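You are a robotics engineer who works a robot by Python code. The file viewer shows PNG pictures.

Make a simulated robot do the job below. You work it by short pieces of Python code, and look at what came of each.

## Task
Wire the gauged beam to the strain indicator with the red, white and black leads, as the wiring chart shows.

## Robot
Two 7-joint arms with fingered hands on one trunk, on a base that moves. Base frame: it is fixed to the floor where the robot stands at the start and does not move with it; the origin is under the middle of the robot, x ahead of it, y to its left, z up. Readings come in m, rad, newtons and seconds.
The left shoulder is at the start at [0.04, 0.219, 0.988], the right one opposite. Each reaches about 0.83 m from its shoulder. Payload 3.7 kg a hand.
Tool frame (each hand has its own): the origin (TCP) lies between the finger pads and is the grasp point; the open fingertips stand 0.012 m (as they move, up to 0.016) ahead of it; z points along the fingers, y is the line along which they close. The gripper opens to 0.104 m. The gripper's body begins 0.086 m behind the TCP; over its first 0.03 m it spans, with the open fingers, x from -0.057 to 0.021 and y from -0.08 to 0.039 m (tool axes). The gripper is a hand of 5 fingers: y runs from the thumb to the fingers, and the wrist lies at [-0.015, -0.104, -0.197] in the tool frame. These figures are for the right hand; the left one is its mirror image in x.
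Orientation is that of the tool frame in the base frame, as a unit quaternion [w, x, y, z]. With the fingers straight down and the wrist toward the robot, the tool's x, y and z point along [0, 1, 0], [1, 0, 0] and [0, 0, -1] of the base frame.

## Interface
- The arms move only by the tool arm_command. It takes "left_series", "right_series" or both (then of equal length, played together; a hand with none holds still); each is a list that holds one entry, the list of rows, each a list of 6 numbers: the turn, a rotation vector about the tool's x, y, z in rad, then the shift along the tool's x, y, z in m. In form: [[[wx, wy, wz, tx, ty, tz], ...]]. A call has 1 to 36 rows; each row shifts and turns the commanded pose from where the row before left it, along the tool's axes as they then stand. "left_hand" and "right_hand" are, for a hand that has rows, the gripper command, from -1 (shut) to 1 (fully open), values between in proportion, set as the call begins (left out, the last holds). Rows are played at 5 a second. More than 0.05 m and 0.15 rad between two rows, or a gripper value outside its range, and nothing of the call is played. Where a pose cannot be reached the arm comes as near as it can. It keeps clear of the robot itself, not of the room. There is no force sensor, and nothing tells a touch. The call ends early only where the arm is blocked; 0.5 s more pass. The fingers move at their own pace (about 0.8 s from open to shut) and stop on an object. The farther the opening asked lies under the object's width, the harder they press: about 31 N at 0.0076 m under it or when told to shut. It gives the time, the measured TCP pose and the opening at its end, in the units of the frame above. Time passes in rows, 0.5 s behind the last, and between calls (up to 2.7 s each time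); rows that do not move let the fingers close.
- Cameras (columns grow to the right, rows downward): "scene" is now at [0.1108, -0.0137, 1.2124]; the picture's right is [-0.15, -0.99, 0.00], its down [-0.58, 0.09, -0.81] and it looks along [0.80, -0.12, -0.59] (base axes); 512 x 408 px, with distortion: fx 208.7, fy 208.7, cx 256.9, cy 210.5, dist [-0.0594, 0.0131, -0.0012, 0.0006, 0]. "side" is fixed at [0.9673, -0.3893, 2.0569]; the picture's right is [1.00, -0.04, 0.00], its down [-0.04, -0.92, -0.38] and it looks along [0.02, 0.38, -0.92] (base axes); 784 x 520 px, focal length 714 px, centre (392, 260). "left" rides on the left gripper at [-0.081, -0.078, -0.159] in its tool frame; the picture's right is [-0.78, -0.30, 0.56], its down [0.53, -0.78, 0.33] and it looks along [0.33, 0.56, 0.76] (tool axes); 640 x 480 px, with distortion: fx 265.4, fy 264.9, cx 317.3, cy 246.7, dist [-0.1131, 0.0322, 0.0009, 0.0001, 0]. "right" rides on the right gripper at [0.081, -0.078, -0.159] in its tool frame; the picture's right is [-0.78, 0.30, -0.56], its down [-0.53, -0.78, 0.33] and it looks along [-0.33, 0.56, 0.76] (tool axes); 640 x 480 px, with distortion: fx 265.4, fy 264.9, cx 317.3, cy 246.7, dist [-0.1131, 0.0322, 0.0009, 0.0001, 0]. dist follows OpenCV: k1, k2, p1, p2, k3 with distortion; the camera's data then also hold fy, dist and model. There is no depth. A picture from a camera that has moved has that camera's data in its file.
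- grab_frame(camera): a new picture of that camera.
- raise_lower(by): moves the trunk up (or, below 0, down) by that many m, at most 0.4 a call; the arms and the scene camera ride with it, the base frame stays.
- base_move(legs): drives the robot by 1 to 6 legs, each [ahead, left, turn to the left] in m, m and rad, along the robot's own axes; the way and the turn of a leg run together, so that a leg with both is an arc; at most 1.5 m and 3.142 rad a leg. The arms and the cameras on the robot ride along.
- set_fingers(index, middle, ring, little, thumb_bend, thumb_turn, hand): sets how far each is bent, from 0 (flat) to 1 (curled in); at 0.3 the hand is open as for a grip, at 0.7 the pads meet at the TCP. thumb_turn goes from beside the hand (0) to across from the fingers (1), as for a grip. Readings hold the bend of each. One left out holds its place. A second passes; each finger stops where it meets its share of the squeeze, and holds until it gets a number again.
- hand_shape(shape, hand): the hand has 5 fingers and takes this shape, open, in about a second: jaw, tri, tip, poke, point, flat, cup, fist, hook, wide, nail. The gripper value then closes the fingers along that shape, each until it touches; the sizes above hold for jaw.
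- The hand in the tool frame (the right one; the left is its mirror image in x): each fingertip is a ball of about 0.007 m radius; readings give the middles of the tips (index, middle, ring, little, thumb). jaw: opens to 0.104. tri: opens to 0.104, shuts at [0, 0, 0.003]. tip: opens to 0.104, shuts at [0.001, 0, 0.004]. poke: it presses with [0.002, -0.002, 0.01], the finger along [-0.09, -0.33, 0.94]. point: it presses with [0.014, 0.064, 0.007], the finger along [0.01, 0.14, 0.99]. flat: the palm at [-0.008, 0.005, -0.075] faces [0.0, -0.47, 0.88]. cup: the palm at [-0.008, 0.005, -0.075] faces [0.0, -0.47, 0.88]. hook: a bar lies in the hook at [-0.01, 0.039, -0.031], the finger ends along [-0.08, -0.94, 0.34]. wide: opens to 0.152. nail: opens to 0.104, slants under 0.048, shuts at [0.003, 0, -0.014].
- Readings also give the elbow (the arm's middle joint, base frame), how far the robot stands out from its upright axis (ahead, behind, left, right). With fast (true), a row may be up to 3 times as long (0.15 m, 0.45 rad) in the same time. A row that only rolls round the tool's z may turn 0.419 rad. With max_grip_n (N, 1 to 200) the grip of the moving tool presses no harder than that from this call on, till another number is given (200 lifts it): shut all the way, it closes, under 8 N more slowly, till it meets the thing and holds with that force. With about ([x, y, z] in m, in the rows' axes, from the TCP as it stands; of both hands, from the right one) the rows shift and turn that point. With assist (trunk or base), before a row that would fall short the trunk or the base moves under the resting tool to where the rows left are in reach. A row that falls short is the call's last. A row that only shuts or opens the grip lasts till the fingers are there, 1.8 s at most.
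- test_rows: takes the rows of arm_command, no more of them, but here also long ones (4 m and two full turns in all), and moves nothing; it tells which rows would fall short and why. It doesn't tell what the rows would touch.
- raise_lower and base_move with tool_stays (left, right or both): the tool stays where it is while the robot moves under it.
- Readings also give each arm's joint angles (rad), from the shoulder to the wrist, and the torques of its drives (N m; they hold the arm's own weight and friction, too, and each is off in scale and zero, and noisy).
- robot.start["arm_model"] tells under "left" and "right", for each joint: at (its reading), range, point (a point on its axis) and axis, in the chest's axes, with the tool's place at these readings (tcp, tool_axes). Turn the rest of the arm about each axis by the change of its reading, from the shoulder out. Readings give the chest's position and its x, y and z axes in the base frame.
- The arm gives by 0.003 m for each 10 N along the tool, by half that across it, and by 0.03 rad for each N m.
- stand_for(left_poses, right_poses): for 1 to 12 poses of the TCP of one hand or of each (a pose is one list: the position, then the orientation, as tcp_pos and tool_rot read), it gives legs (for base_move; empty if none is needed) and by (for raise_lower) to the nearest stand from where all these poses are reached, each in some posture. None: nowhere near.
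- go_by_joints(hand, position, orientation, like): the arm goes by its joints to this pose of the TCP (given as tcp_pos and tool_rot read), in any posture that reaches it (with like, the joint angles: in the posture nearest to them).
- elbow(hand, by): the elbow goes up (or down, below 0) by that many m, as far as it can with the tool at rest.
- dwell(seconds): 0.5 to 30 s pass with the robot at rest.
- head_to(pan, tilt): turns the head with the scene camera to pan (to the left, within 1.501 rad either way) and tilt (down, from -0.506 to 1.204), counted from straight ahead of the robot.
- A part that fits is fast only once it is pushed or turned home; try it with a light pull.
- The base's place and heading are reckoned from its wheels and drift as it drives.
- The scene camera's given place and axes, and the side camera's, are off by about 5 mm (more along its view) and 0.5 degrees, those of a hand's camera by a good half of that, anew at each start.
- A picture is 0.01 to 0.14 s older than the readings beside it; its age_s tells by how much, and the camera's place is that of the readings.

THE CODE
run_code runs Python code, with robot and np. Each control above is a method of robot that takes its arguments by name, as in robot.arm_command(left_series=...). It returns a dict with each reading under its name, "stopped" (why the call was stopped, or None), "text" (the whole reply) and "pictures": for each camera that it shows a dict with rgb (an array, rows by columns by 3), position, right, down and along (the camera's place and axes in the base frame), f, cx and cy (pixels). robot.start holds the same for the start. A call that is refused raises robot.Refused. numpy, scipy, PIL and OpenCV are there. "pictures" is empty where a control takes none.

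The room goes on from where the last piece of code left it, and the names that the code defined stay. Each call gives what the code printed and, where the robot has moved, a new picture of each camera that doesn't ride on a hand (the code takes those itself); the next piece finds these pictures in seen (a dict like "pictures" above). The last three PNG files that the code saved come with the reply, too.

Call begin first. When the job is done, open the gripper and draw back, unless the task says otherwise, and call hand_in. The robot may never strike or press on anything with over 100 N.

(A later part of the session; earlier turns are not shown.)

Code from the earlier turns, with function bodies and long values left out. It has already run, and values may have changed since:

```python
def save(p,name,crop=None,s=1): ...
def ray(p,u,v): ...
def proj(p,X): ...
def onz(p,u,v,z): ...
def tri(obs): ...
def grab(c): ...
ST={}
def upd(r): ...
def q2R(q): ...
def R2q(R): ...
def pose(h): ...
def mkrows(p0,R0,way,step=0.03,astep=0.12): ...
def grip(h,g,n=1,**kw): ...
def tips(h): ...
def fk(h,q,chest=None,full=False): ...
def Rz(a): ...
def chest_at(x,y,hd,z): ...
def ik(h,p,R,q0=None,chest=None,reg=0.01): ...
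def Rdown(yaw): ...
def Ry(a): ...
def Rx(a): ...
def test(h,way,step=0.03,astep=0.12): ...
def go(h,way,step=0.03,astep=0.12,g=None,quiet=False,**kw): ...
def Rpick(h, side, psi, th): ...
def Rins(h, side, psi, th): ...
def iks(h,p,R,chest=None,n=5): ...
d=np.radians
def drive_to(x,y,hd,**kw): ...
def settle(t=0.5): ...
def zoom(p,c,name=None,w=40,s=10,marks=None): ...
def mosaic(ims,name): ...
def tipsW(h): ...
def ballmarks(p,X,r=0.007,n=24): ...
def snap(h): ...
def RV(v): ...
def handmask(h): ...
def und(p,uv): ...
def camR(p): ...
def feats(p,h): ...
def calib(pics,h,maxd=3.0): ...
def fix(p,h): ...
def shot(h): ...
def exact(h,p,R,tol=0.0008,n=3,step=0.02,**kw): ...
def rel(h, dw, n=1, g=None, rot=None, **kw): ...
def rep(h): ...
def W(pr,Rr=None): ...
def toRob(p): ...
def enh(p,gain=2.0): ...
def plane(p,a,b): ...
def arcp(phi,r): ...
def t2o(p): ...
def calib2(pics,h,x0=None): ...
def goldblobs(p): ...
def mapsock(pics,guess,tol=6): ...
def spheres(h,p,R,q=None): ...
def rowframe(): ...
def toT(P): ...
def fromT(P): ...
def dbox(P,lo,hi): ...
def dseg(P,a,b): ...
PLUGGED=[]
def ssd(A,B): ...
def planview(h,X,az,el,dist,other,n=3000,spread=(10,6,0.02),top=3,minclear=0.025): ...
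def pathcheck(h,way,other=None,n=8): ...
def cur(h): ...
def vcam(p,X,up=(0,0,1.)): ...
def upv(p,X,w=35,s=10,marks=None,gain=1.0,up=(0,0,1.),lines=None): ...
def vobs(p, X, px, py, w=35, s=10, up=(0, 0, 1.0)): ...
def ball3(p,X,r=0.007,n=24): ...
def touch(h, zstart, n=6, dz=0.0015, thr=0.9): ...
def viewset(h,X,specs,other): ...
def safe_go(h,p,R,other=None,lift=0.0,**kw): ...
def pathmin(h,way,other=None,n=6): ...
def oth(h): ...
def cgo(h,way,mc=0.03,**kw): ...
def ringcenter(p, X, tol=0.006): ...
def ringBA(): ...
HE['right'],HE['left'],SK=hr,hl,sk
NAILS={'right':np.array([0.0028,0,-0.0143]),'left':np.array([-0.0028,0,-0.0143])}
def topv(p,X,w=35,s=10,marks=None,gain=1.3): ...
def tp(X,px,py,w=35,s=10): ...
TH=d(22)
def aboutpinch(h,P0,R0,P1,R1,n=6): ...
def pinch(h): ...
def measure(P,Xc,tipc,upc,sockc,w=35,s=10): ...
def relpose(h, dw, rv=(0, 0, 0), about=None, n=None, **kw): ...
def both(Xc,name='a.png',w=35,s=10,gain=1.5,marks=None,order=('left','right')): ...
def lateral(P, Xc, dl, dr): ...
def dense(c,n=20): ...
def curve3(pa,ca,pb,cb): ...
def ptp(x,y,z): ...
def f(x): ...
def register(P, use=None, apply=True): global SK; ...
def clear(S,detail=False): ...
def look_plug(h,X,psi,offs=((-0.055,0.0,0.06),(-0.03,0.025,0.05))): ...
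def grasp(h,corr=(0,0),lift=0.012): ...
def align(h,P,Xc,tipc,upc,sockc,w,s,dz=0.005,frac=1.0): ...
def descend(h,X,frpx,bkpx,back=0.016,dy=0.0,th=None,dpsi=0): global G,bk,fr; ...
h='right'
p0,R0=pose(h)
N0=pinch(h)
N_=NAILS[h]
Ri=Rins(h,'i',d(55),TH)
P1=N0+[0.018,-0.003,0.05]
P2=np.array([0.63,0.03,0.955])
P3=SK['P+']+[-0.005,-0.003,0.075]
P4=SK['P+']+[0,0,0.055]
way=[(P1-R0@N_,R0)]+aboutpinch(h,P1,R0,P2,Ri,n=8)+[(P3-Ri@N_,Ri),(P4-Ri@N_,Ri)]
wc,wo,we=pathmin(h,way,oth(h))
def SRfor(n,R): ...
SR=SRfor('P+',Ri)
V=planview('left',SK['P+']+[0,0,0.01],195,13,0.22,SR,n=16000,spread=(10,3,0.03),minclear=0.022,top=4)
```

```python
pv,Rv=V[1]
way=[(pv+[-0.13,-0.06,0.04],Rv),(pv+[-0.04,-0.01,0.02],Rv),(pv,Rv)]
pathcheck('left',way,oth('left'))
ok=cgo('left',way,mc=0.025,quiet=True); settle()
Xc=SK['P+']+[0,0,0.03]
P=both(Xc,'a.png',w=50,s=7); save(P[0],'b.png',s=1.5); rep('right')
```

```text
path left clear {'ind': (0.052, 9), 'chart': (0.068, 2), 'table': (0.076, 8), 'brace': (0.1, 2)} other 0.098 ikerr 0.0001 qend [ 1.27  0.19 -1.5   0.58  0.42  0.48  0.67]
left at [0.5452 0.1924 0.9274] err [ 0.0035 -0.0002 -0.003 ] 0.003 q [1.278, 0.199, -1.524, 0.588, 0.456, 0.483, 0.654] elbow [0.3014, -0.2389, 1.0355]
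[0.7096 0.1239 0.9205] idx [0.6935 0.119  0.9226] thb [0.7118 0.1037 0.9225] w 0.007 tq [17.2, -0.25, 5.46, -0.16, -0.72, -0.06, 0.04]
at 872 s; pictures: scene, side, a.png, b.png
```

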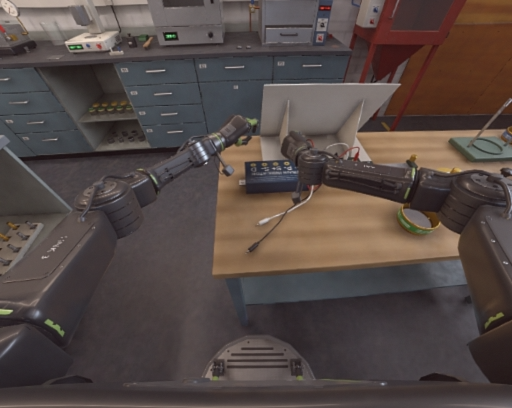

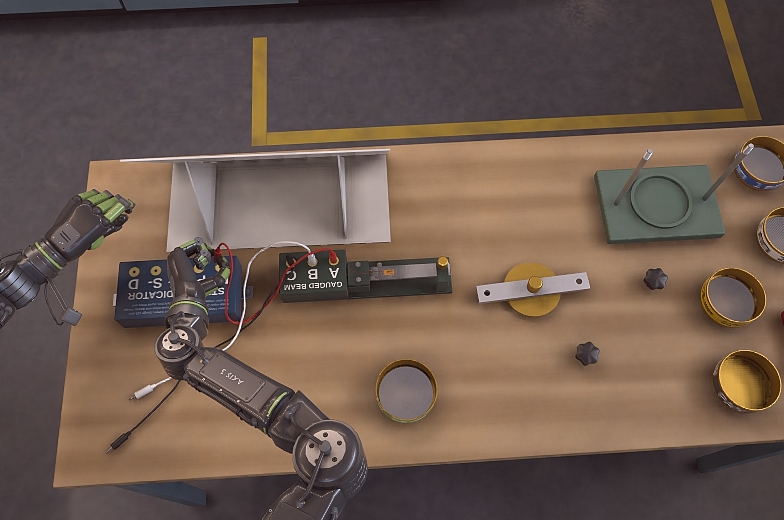

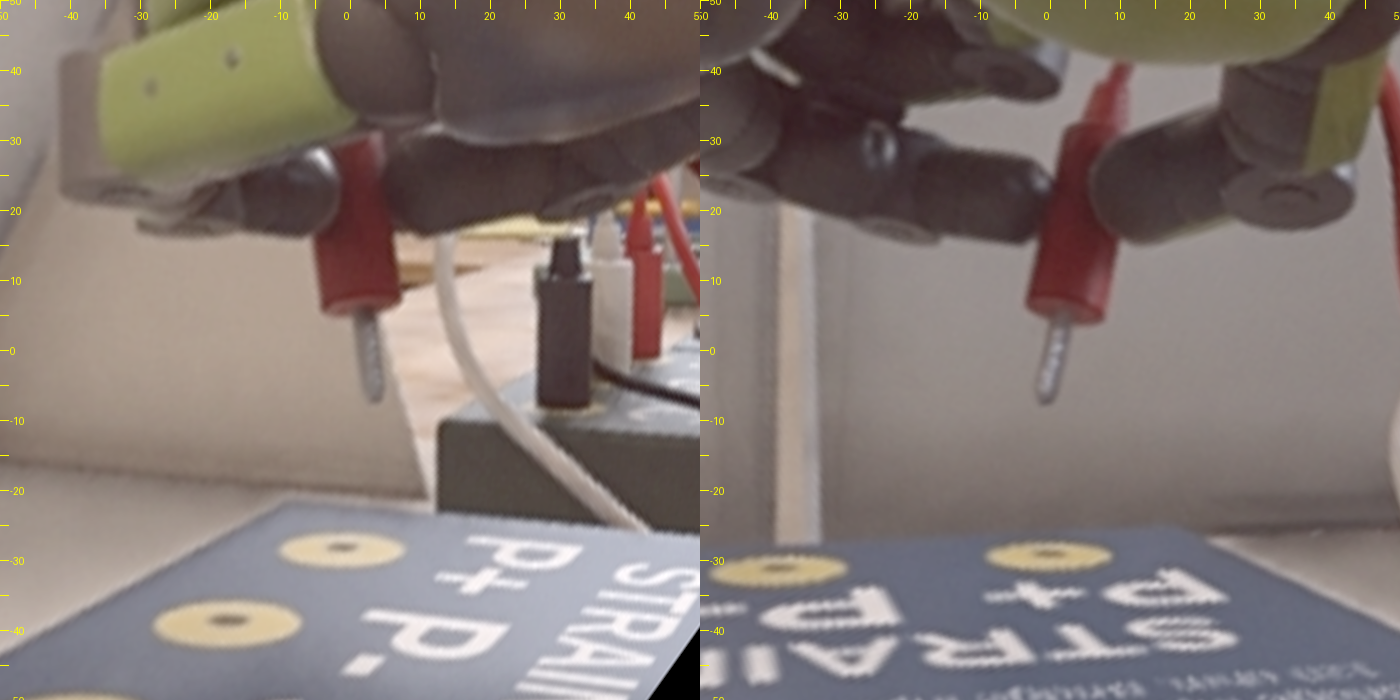

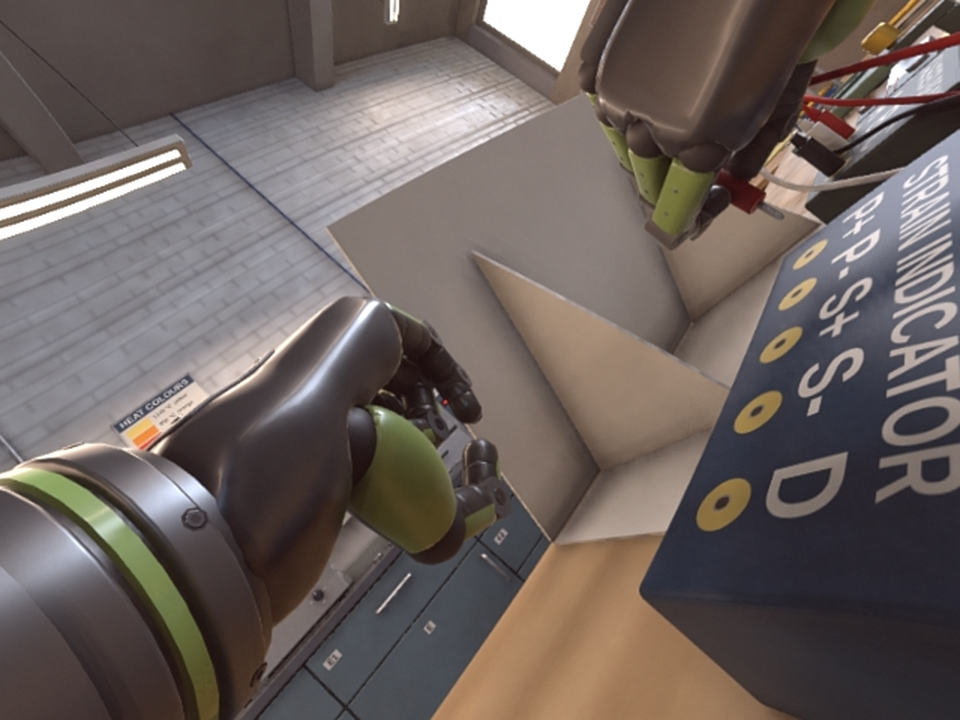

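```python
T,ax,S=measure(P,Xc,[(375,394),(345,394)],[(351,200),(407,95)],[(342,547),(349,553)],w=50,s=7)
p,R=pose('right'); print('azimuth of lean',np.degrees(np.arctan2(ax[1],ax[0])),'axis in tool',R.T@ax,'pinch offset from axis',np.cross(ax,np.cross(pinch('right')-T,ax))*1000, (pinch('right')-T)@ax)
dv=S+[0,0,0.005]-T; print(clear(spheres('right',p+dv+[0,0,-0.006],R),True))
```

```text
tip [0.6975 0.1078 0.8932] [0.0001, 0.0001] sock [0.6992 0.1139 0.8698] [0.0002, 0.0002] tip-sock mm [-1.6405 -6.0628 23.3691] axis [0.2444 0.2544 0.9357] tilt deg 20.65721044383444
azimuth of lean 46.153141881381536 axis in tool [-0.9986 -0.0462 -0.024 ] pinch offset from axis [-3.575  -3.272   1.8233] 0.03018243238536633
{'ind': (0.021, 1), 'table': (0.026, 14), 'brace': (0.054, 2), 'beam': (0.068, 8)}
at 872 s; pictures: none, as the robot has not moved
```

```python
def fwd(h):
    R=pose(h)[1]; return np.r_[R[:2,2]/np.linalg.norm(R[:2,2]),0]
def rollfix(h,ax):
    f=fwd(h); l=np.cross([0,0,1.],f); a=np.arctan2(ax@l,ax[2]); print('side lean',np.degrees(a),'fwd lean',np.degrees(np.arctan2(ax@f,ax[2]))); return f*a
rv=rollfix('right',ax); print(RV(rv)@ax)
relpose('right',[dv[0],dv[1],-0.008],rv,T); rel('right',[0,0,dv[2]+0.008],n=3); settle(); rep('right')
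Xc=SK['P+']+[0,0,0.02]
P=both(Xc,'a.png',w=35,s=10)
```

```text
side lean -3.255373617028477 fwd lean 20.440432359220456
[0.2009 0.2851 0.9372]
[0.7064 0.1306 0.9012] idx [0.6902 0.1257 0.9028] thb [0.7085 0.1105 0.904 ] w 0.007 tq [18.2, 0.34, 4.79, 0.13, -0.67, -0.04, 0.0]
at 875 s; pictures: scene, side, a.png
```

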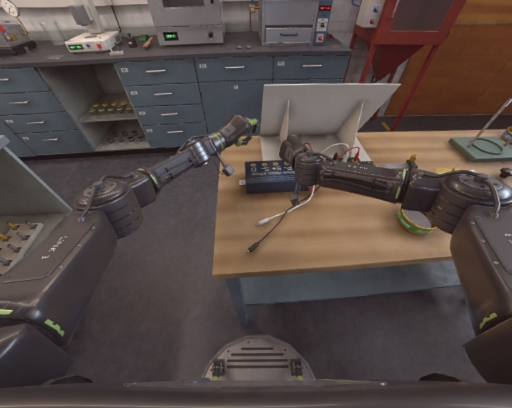

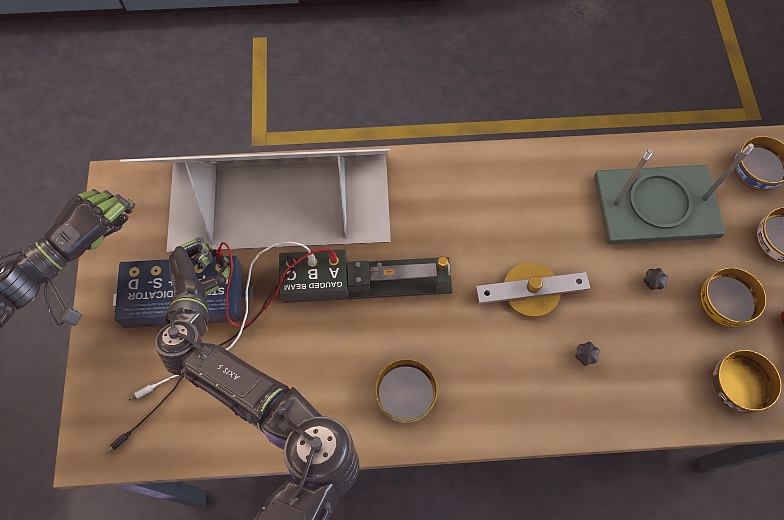

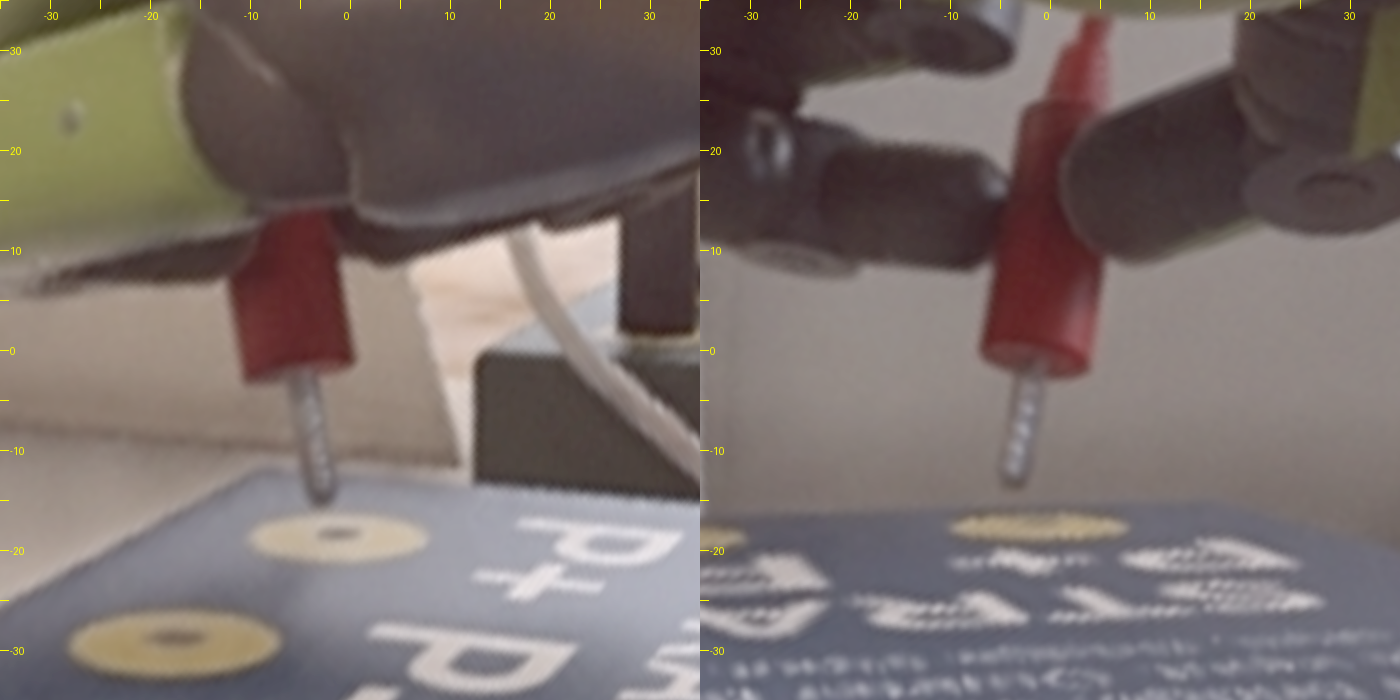

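```python
dv=lateral(P,Xc,1.8,2.4); print(dv*1000)
rel('right',dv+[0,0,-0.001]); settle(); rep('right')
P=both(Xc,'a.png',w=35,s=10)
```

```text
[ 2.2721 -0.8759  0.    ]
[0.7106 0.1299 0.9008] idx [0.6944 0.125  0.9024] thb [0.7127 0.1098 0.9036] w 0.007 tq [17.43, -0.5, 4.91, 0.19, -0.63, -0.06, -0.05]
at 876 s; pictures: scene, side, a.png
```

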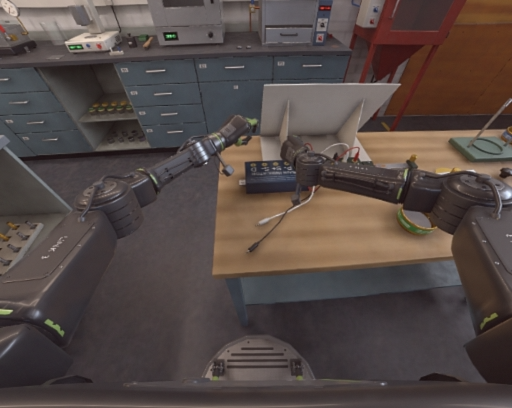

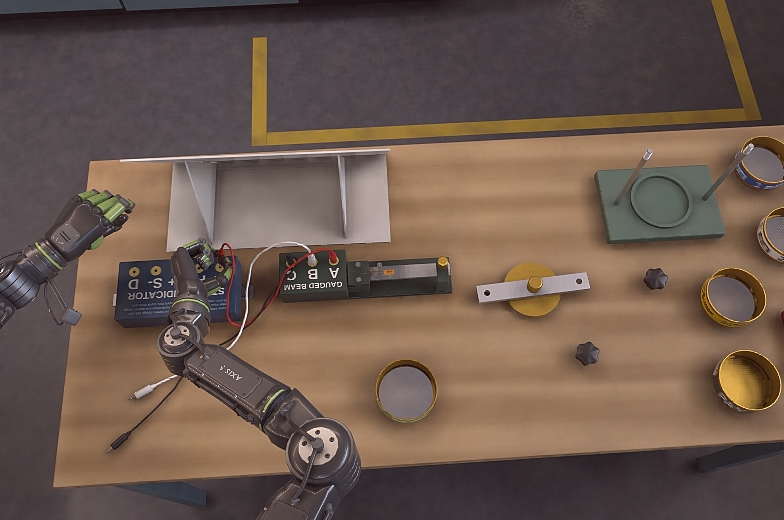

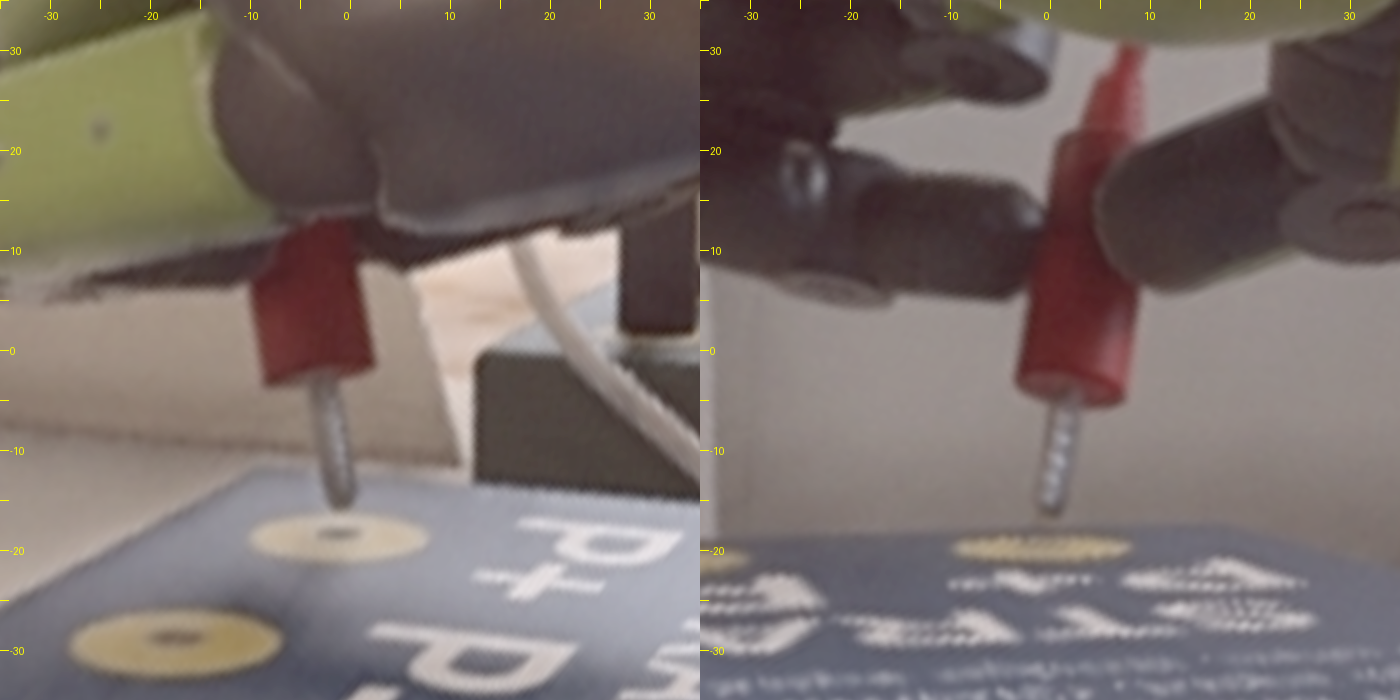

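```python
dv=lateral(P,Xc,-0.2,-0.8); print(dv*1000)
rel('right',dv+[0,0,-0.001]); rel('right',[0,0,-0.0029],n=2); rep('right')
P=both(Xc,'a.png',w=35,s=10)
```

```text
[-0.8479 -0.2006  0.    ]
[0.71   0.13   0.8955] idx [0.6938 0.1251 0.897 ] thb [0.7121 0.1099 0.8982] w 0.007 tq [17.35, -0.54, 4.86, 0.03, -0.57, 0.01, -0.01]
at 878 s; pictures: scene, side, a.png
```

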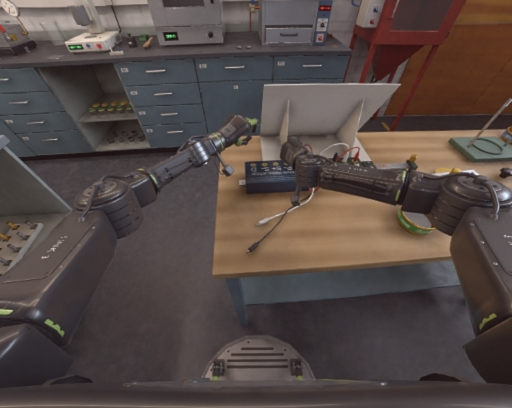

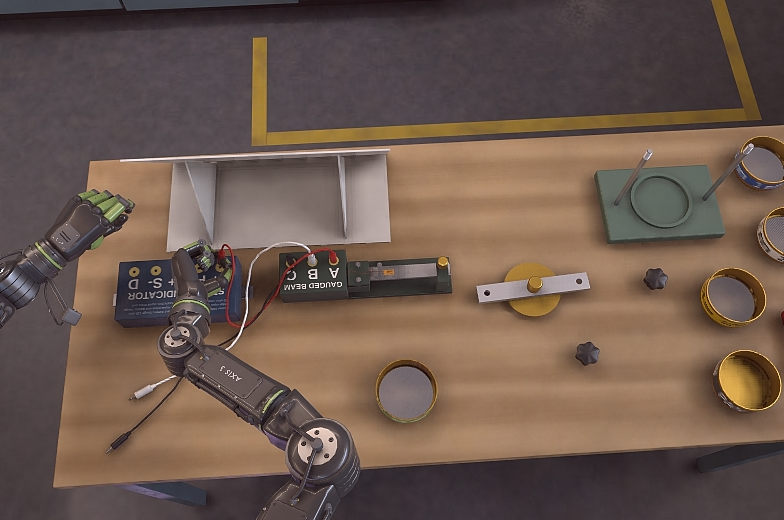

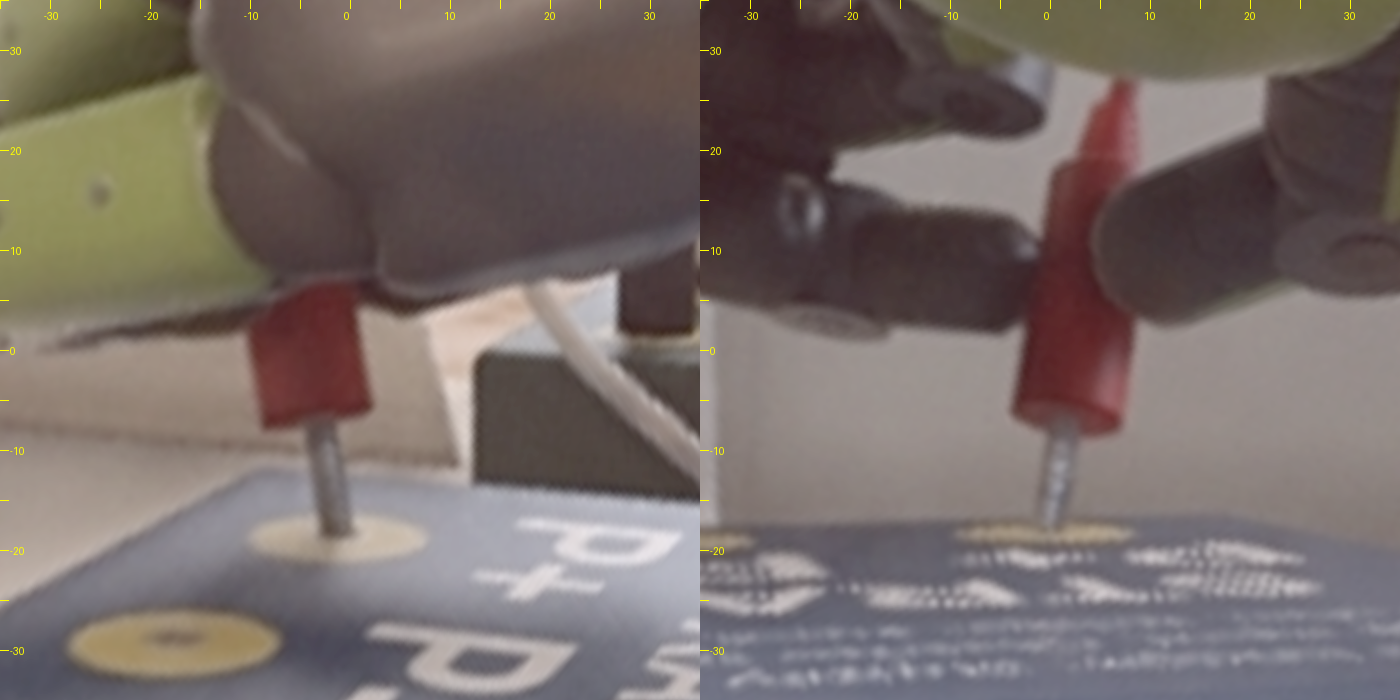

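```python
fw=fwd('right')
rel('right',-0.0035*fw+[0,0,0.0004],n=2); rep('right')
rel('right',-0.0035*fw+[0,0,-0.0001],n=2); rep('right')
rel('right',-0.002*fw+[0,0,-0.0004],n=2); rep('right')
P=both(Xc,'a.png',w=35,s=10)
```

```text
[0.7076 0.1278 0.8953] idx [0.6911 0.1219 0.8967] thb [0.7097 0.1077 0.8981] w 0.007 tq [17.89, -0.03, 4.84, 0.27, -0.69, -0.22, 0.02]
[0.7052 0.1261 0.8966] idx [0.6887 0.1202 0.898 ] thb [0.7073 0.106  0.8993] w 0.007 tq [16.71, 0.17, 5.22, 0.08, -0.6, -0.08, 0.04]
[0.7043 0.1228 0.8957] idx [0.6884 0.1165 0.8978] thb [0.7064 0.1027 0.8985] w 0.0069 tq [17.31, -0.56, 4.65, 0.06, -0.47, -0.14, 0.06]
at 881 s; pictures: scene, side, a.png
```

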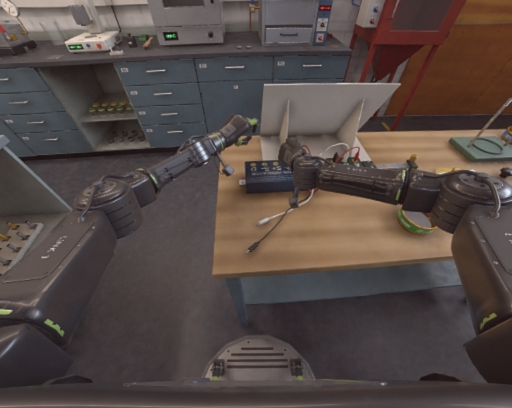

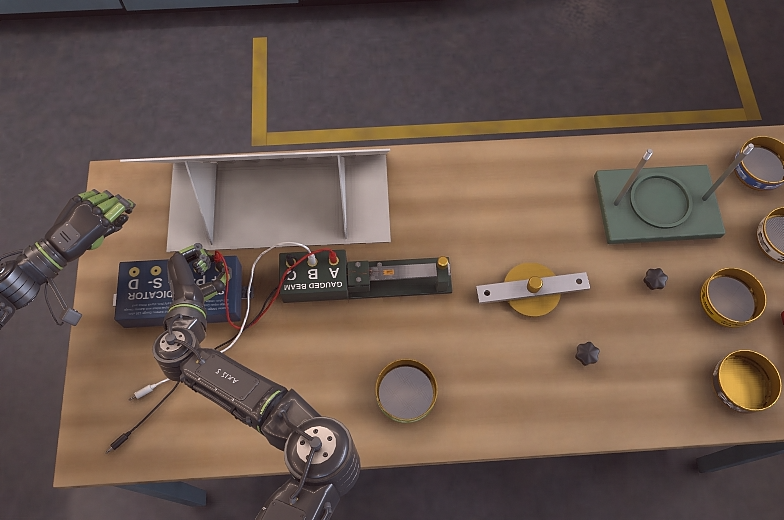

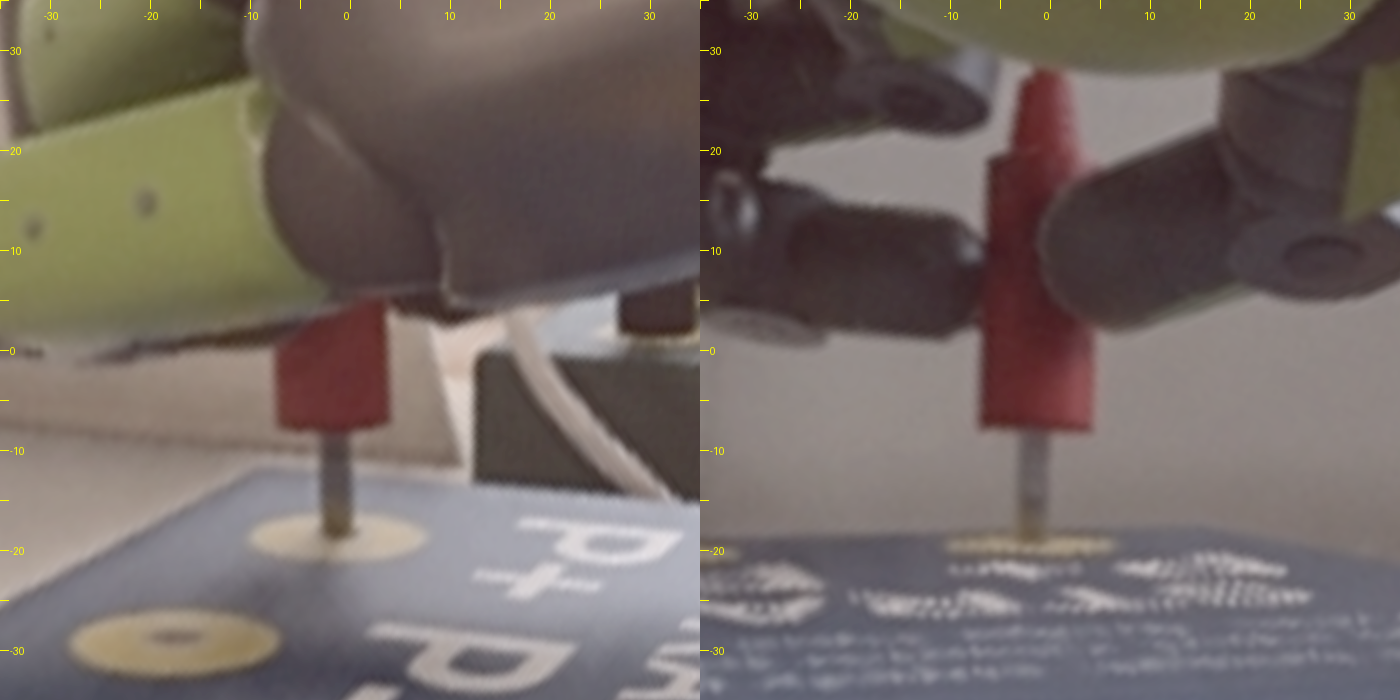

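```python
rel('right',-0.0013*fw+[0,0,-0.0007]); rel('right',[0,0,-0.0013]); rep('right')
A=[shot('left'),shot('right')]
grip('right',-0.68,n=2,max_grip_n=5); rep('right')
z=pinch('right')[2]
rel('right',0.0055*fw+[0,0,0.9142-z],n=3); rep('right')
Xd=SK['P+']+[0,0,0.03]
P=both(Xd,'a.png',w=35,s=10); mosaic([upv(p,Xc,w=35,s=6,gain=1.5) for p in A],'b.png')
```

```text
[0.7033 0.1208 0.8955] idx [0.6874 0.1145 0.8976] thb [0.7047 0.1008 0.8996] w 0.007 tq [16.05, -0.5, 4.74, -0.1, -0.49, -0.02, 0.14]
[0.7037 0.1217 0.8947] idx [0.683  0.12   0.8959] thb [0.708  0.1005 0.8981] w 0.0169 tq [17.81, 0.21, 4.96, 0.31, -0.69, -0.14, 0.0]
[0.7053 0.126  0.9132] idx [0.6846 0.1243 0.9144] thb [0.7096 0.1048 0.9166] w 0.0169 tq [17.86, -0.6, 5.01, -0.06, -0.68, -0.02, -0.01]
at 884 s; pictures: scene, side, a.png, b.png
```

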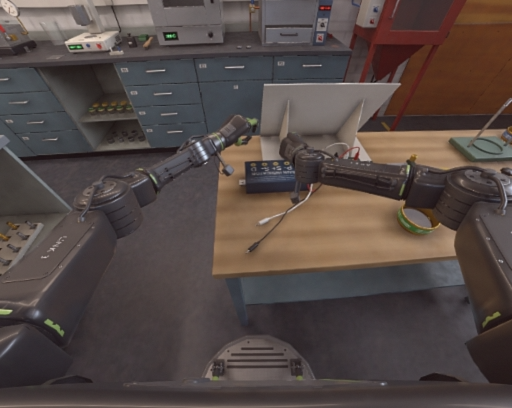

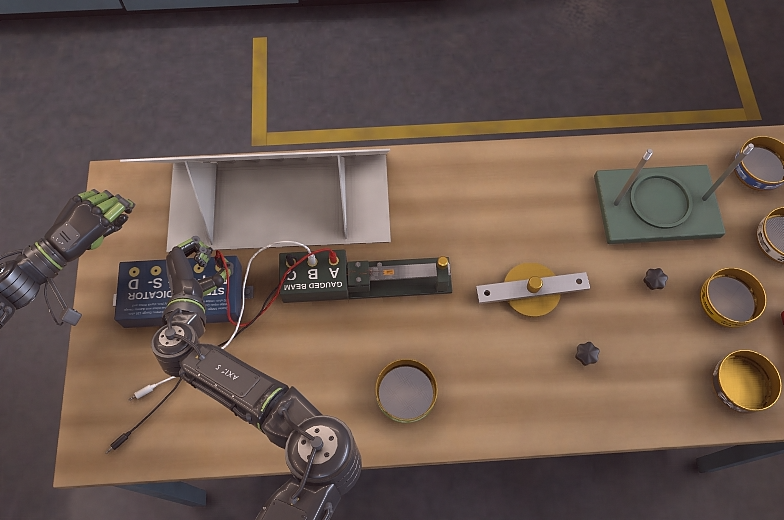

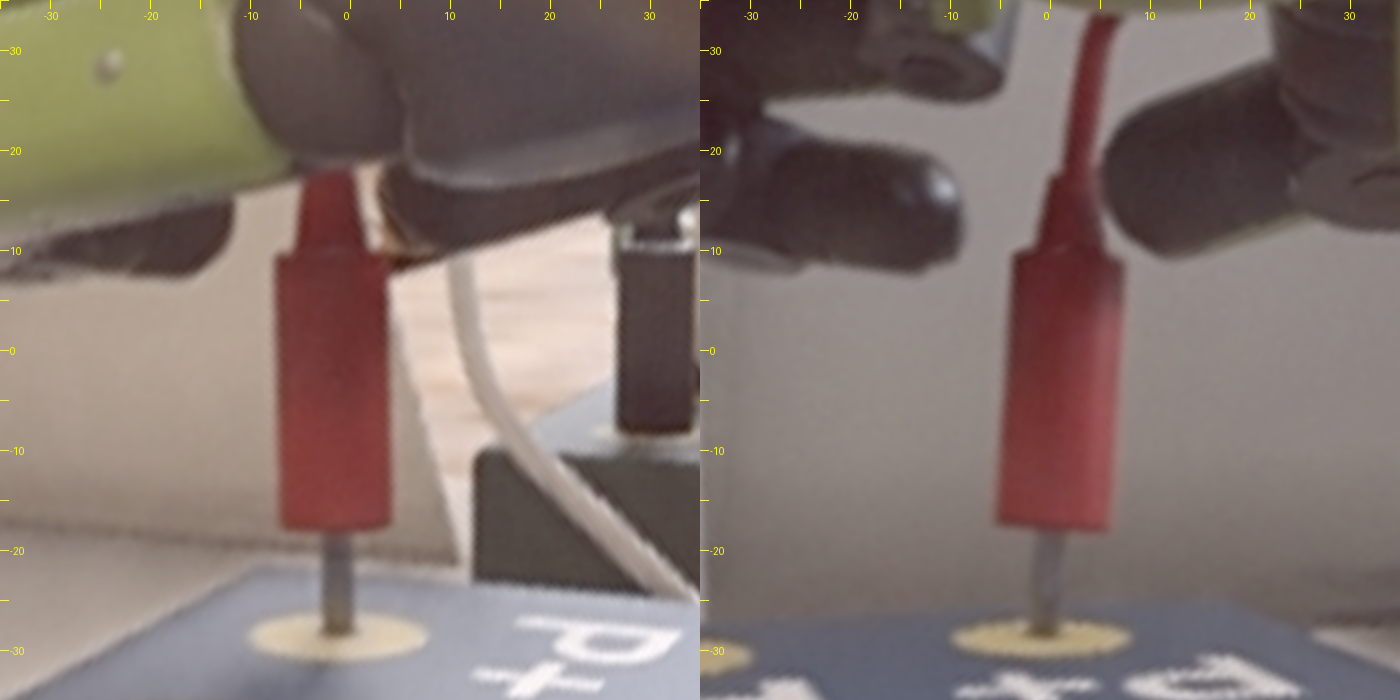

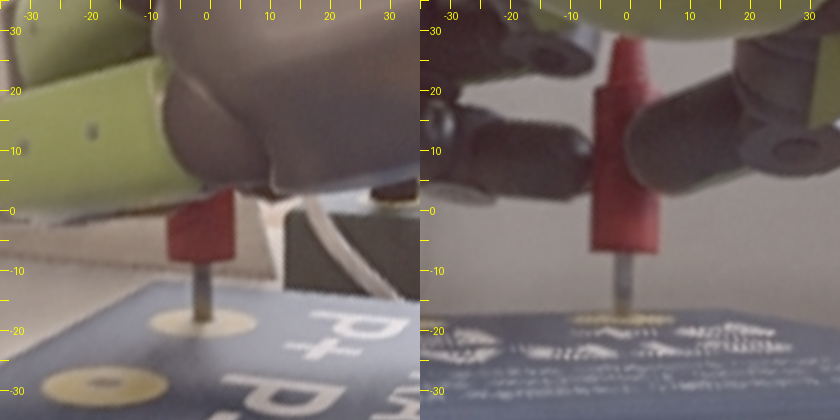

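```python
rel('right',0.002*fw+[0,0,0.0005]); grip('right',-1,n=5,max_grip_n=8); rep('right')
P=both(Xd,'a.png',w=35,s=10)
```

```text
[0.7078 0.1276 0.9129] idx [0.6955 0.1204 0.9138] thb [0.7077 0.1091 0.916 ] w 0.002 tq [16.97, 0.0, 4.76, 0.08, -0.5, -0.18, 0.04]
at 887 s; pictures: scene, side, a.png
```

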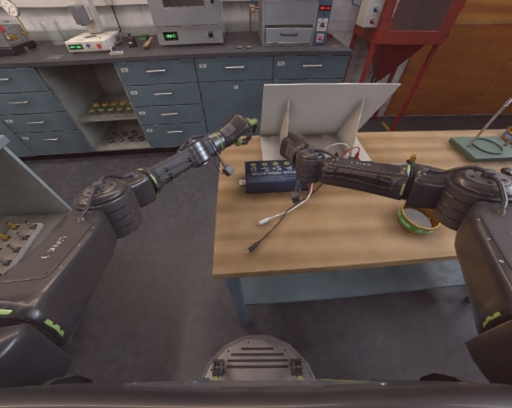

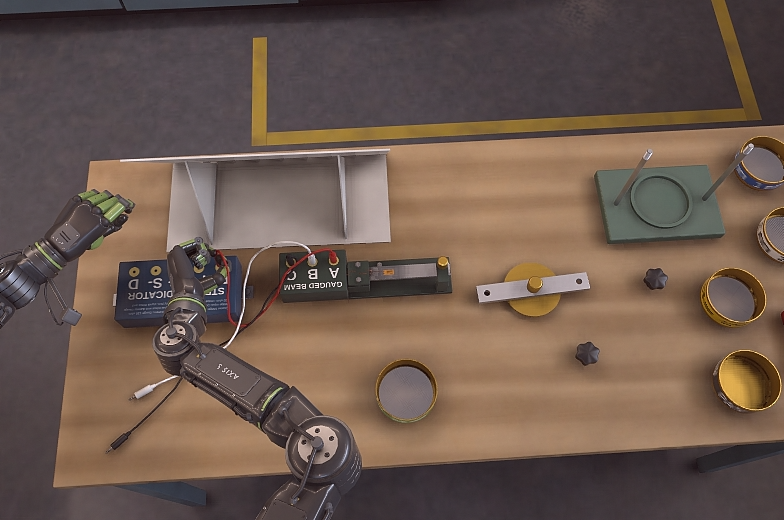

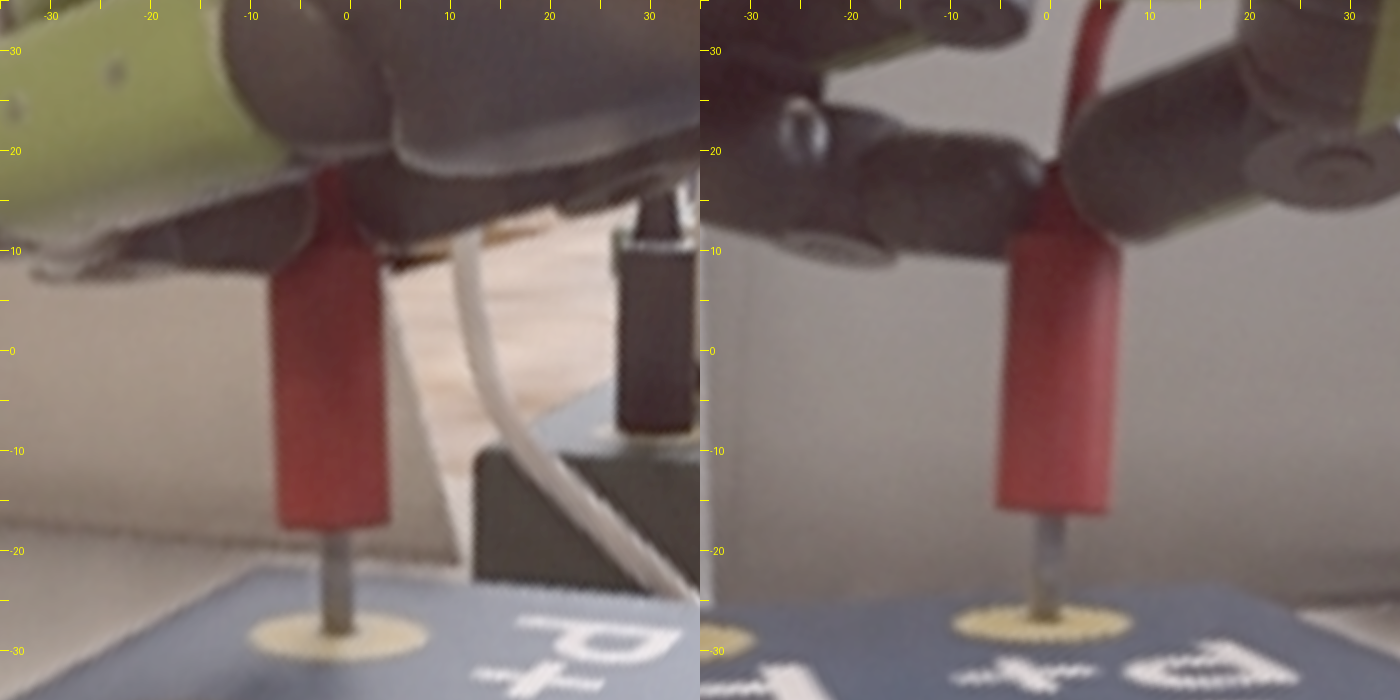

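```python
dv=lateral(P,Xd,1.3,-2.0); print(dv*1000)
rel('right',dv,n=2); rep('right')
for i in range(4):
    rel('right',[0,0,-0.003]); rep('right')
    if ST['right_joint torques'][0]<17.5-0.55*17: break
P=both(Xd,'a.png',w=35,s=10)
```

```text
[-2.555  -2.7313  0.    ]
[0.7058 0.1252 0.9124] idx [0.6925 0.1184 0.9127] thb [0.7054 0.1062 0.9152] w 0.0023 tq [16.05, -0.68, 4.81, 0.05, -0.39, -0.09, 0.1]
[0.7048 0.1249 0.9104] idx [0.6921 0.1175 0.9114] thb [0.7039 0.1064 0.9155] w 0.0011 tq [14.94, -0.58, 4.14, -0.02, -0.03, 0.03, 0.14]
[0.7053 0.1253 0.9086] idx [0.6913 0.1185 0.9096] thb [0.7048 0.1079 0.9136] w 0.001 tq [14.63, 0.45, 3.93, 0.5, -0.14, -0.06, 0.16]
[0.7059 0.1248 0.9064] idx [0.692  0.118  0.9074] thb [0.7055 0.1074 0.9113] w 0.001 tq [13.4, -0.63, 3.49, -0.08, 0.13, 0.19, 0.25]
[0.7052 0.1257 0.9051] idx [0.6913 0.1189 0.906 ] thb [0.704  0.1086 0.9104] w 0.001 tq [12.15, -0.34, 2.14, -0.52, 0.68, -0.1, 0.23]
at 890 s; pictures: scene, side, a.png
```

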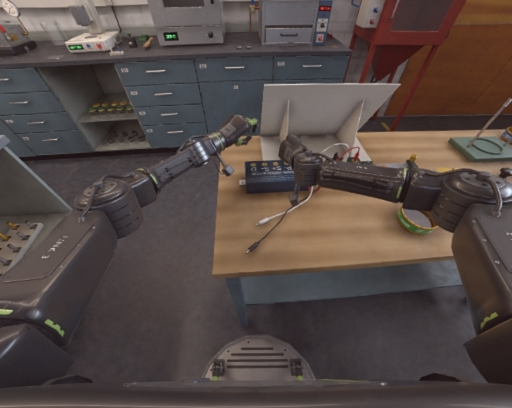

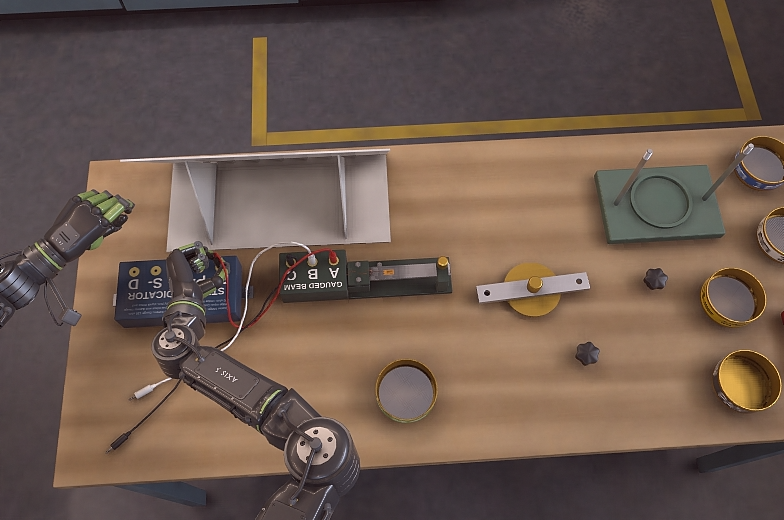

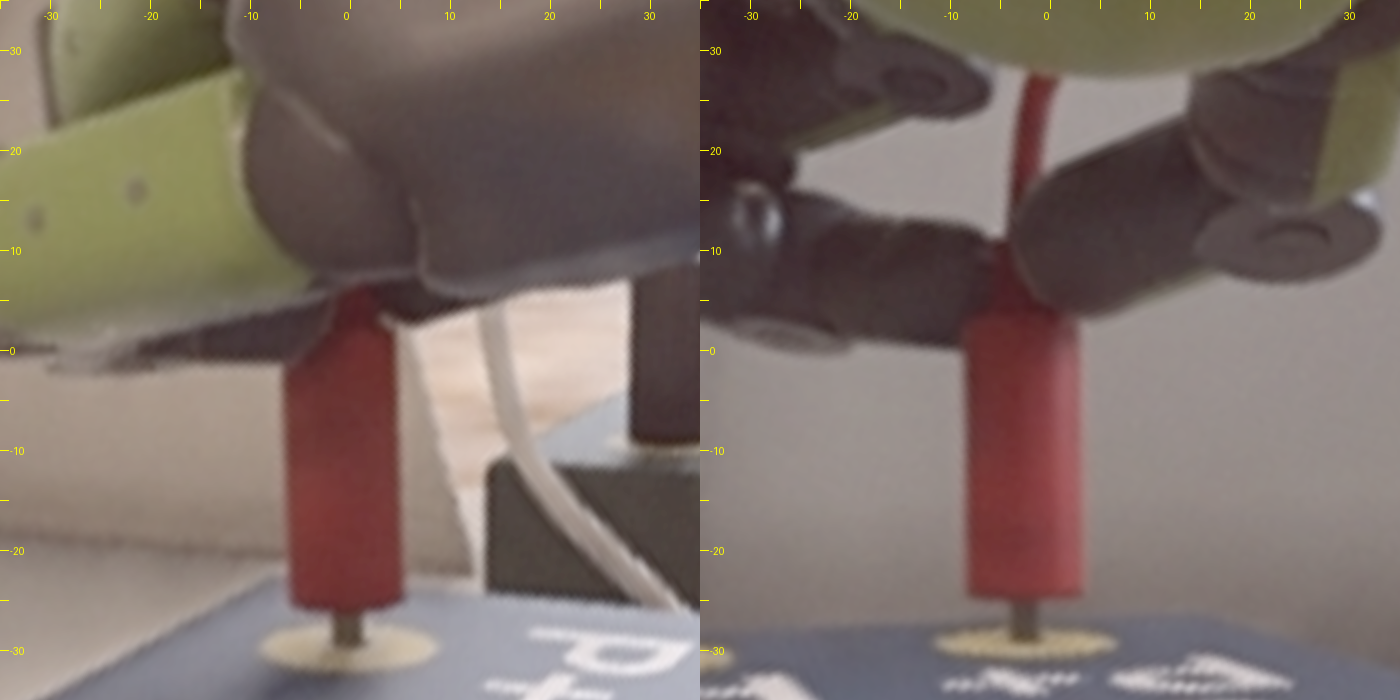

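```python
dv=lateral(P,Xd,0.9,0.3); print(dv*1000)
rel('right',dv); rep('right')
for i in range(3):
    rel('right',[0,0,-0.0027]); rep('right')
    if ST['right_joint torques'][0]<17.5-0.58*16: break
P=both(Xd,'a.png',w=35,s=10)
```

```text
[ 0.0997 -0.9587  0.    ]
[0.7052 0.1257 0.905 ] idx [0.6913 0.1189 0.9059] thb [0.704  0.1086 0.9103] w 0.001 tq [12.04, -0.02, 2.36, -0.02, 0.61, 0.03, 0.32]
[0.7051 0.1257 0.9046] idx [0.6912 0.1189 0.9055] thb [0.7036 0.1065 0.9098] w 0.001 tq [9.86, -0.24, 2.06, -0.15, 0.89, 0.09, 0.4]
[0.7032 0.1245 0.8997] idx [0.6893 0.1177 0.9006] thb [0.7017 0.1053 0.9049] w 0.001 tq [10.51, 0.32, 2.23, 0.14, 0.71, 0.03, 0.38]
[0.7033 0.1244 0.8994] idx [0.6893 0.1176 0.9003] thb [0.7018 0.1052 0.9046] w 0.001 tq [8.15, -0.42, 0.95, -0.06, 1.3, 0.18, 0.45]
at 892 s; pictures: scene, side, a.png
```

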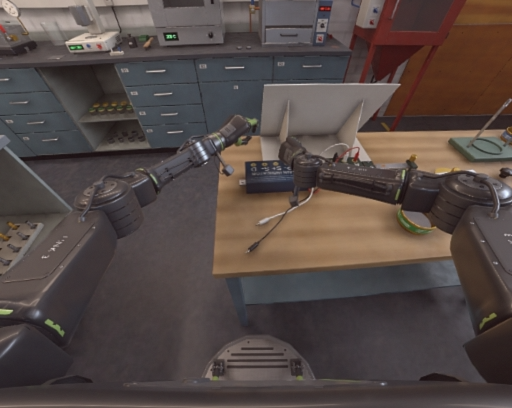

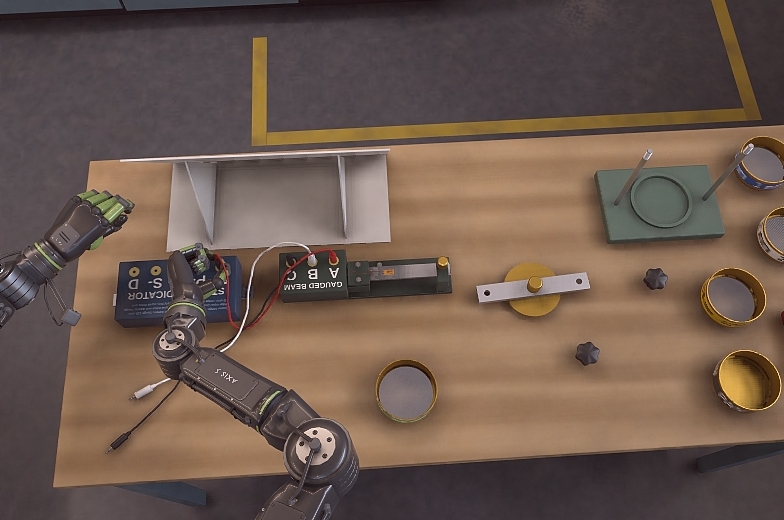

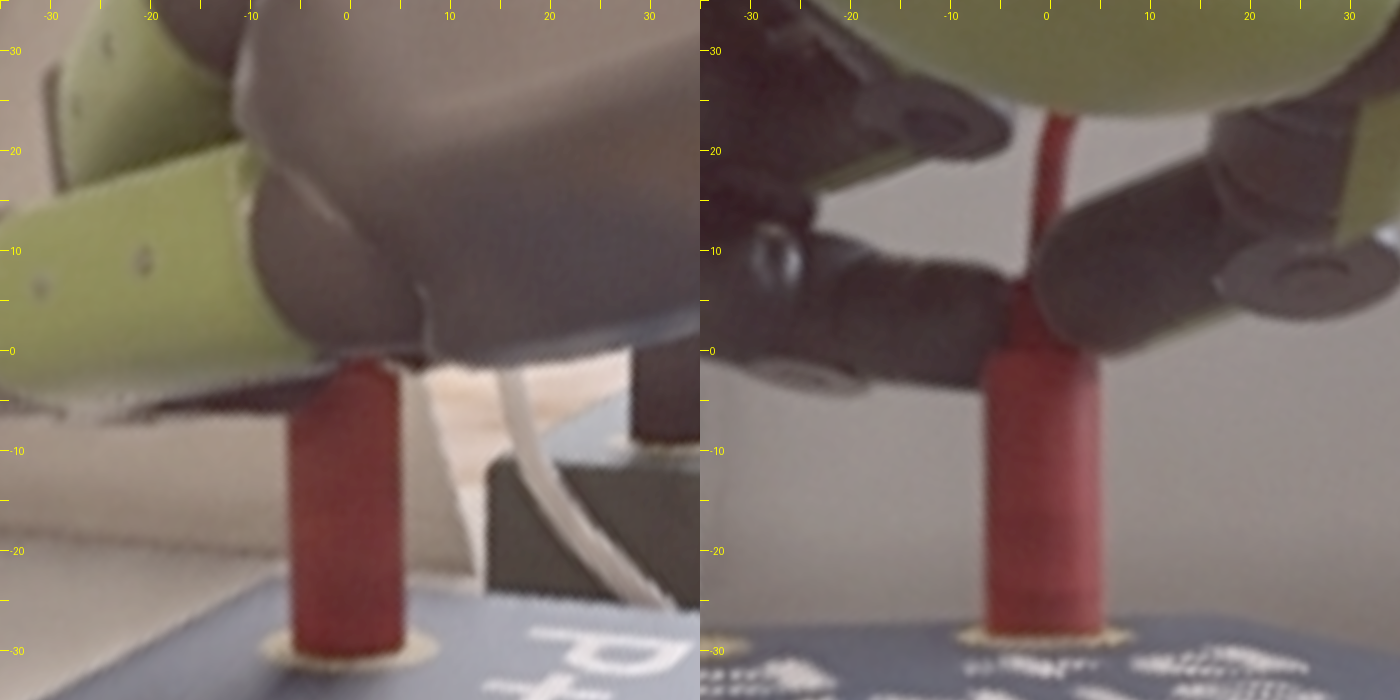

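```python
h='right'
rel(h,[0,0,0.008],n=2); rep(h)
for i in range(2):
    rel(h,[0,0,0.002]); rep(h)
rel(h,[0,0,-0.002]); grip(h,-0.65,n=3,max_grip_n=5); rep(h)
rel(h,[0,0,0.006]-0.015*fw,n=2); rel(h,[0,0,0.02]-0.035*fw+[-0.01,0,0],n=3); rep(h)
P=[shot('left'),shot('right')]
mosaic([upv(p,Xd,w=50,s=7,gain=1.5) for p in P],'a.png'); save(P[1],'b.png',s=1.5)
PLUGGED.append('P+')
```

```text
[0.7055 0.1241 0.901 ] idx [0.6916 0.1173 0.9019] thb [0.7049 0.1062 0.9056] w 0.0009 tq [14.97, -0.13, 3.93, 0.28, -0.09, -0.36, 0.09]
[0.7055 0.1241 0.9012] idx [0.6915 0.1174 0.9021] thb [0.7048 0.1062 0.9058] w 0.0008 tq [16.3, -0.51, 4.29, -0.13, -0.27, -0.02, 0.02]
[0.7052 0.1234 0.9038] idx [0.6926 0.116  0.9043] thb [0.7048 0.1051 0.9077] w 0.0004 tq [20.97, -0.08, 6.09, -0.53, -1.21, -0.4, -0.23]
[0.7056 0.1226 0.9018] idx [0.6834 0.1211 0.9034] thb [0.7103 0.1016 0.906 ] w 0.0185 tq [17.41, -0.58, 5.22, -0.2, -0.72, -0.09, 0.05]
[0.6649 0.0822 0.9288] idx [0.6427 0.0806 0.9304] thb [0.6707 0.0601 0.9335] w 0.0187 tq [16.62, -0.45, 4.9, 0.02, -0.76, -0.14, 0.03]
at 899 s; pictures: scene, side, a.png, b.png
```

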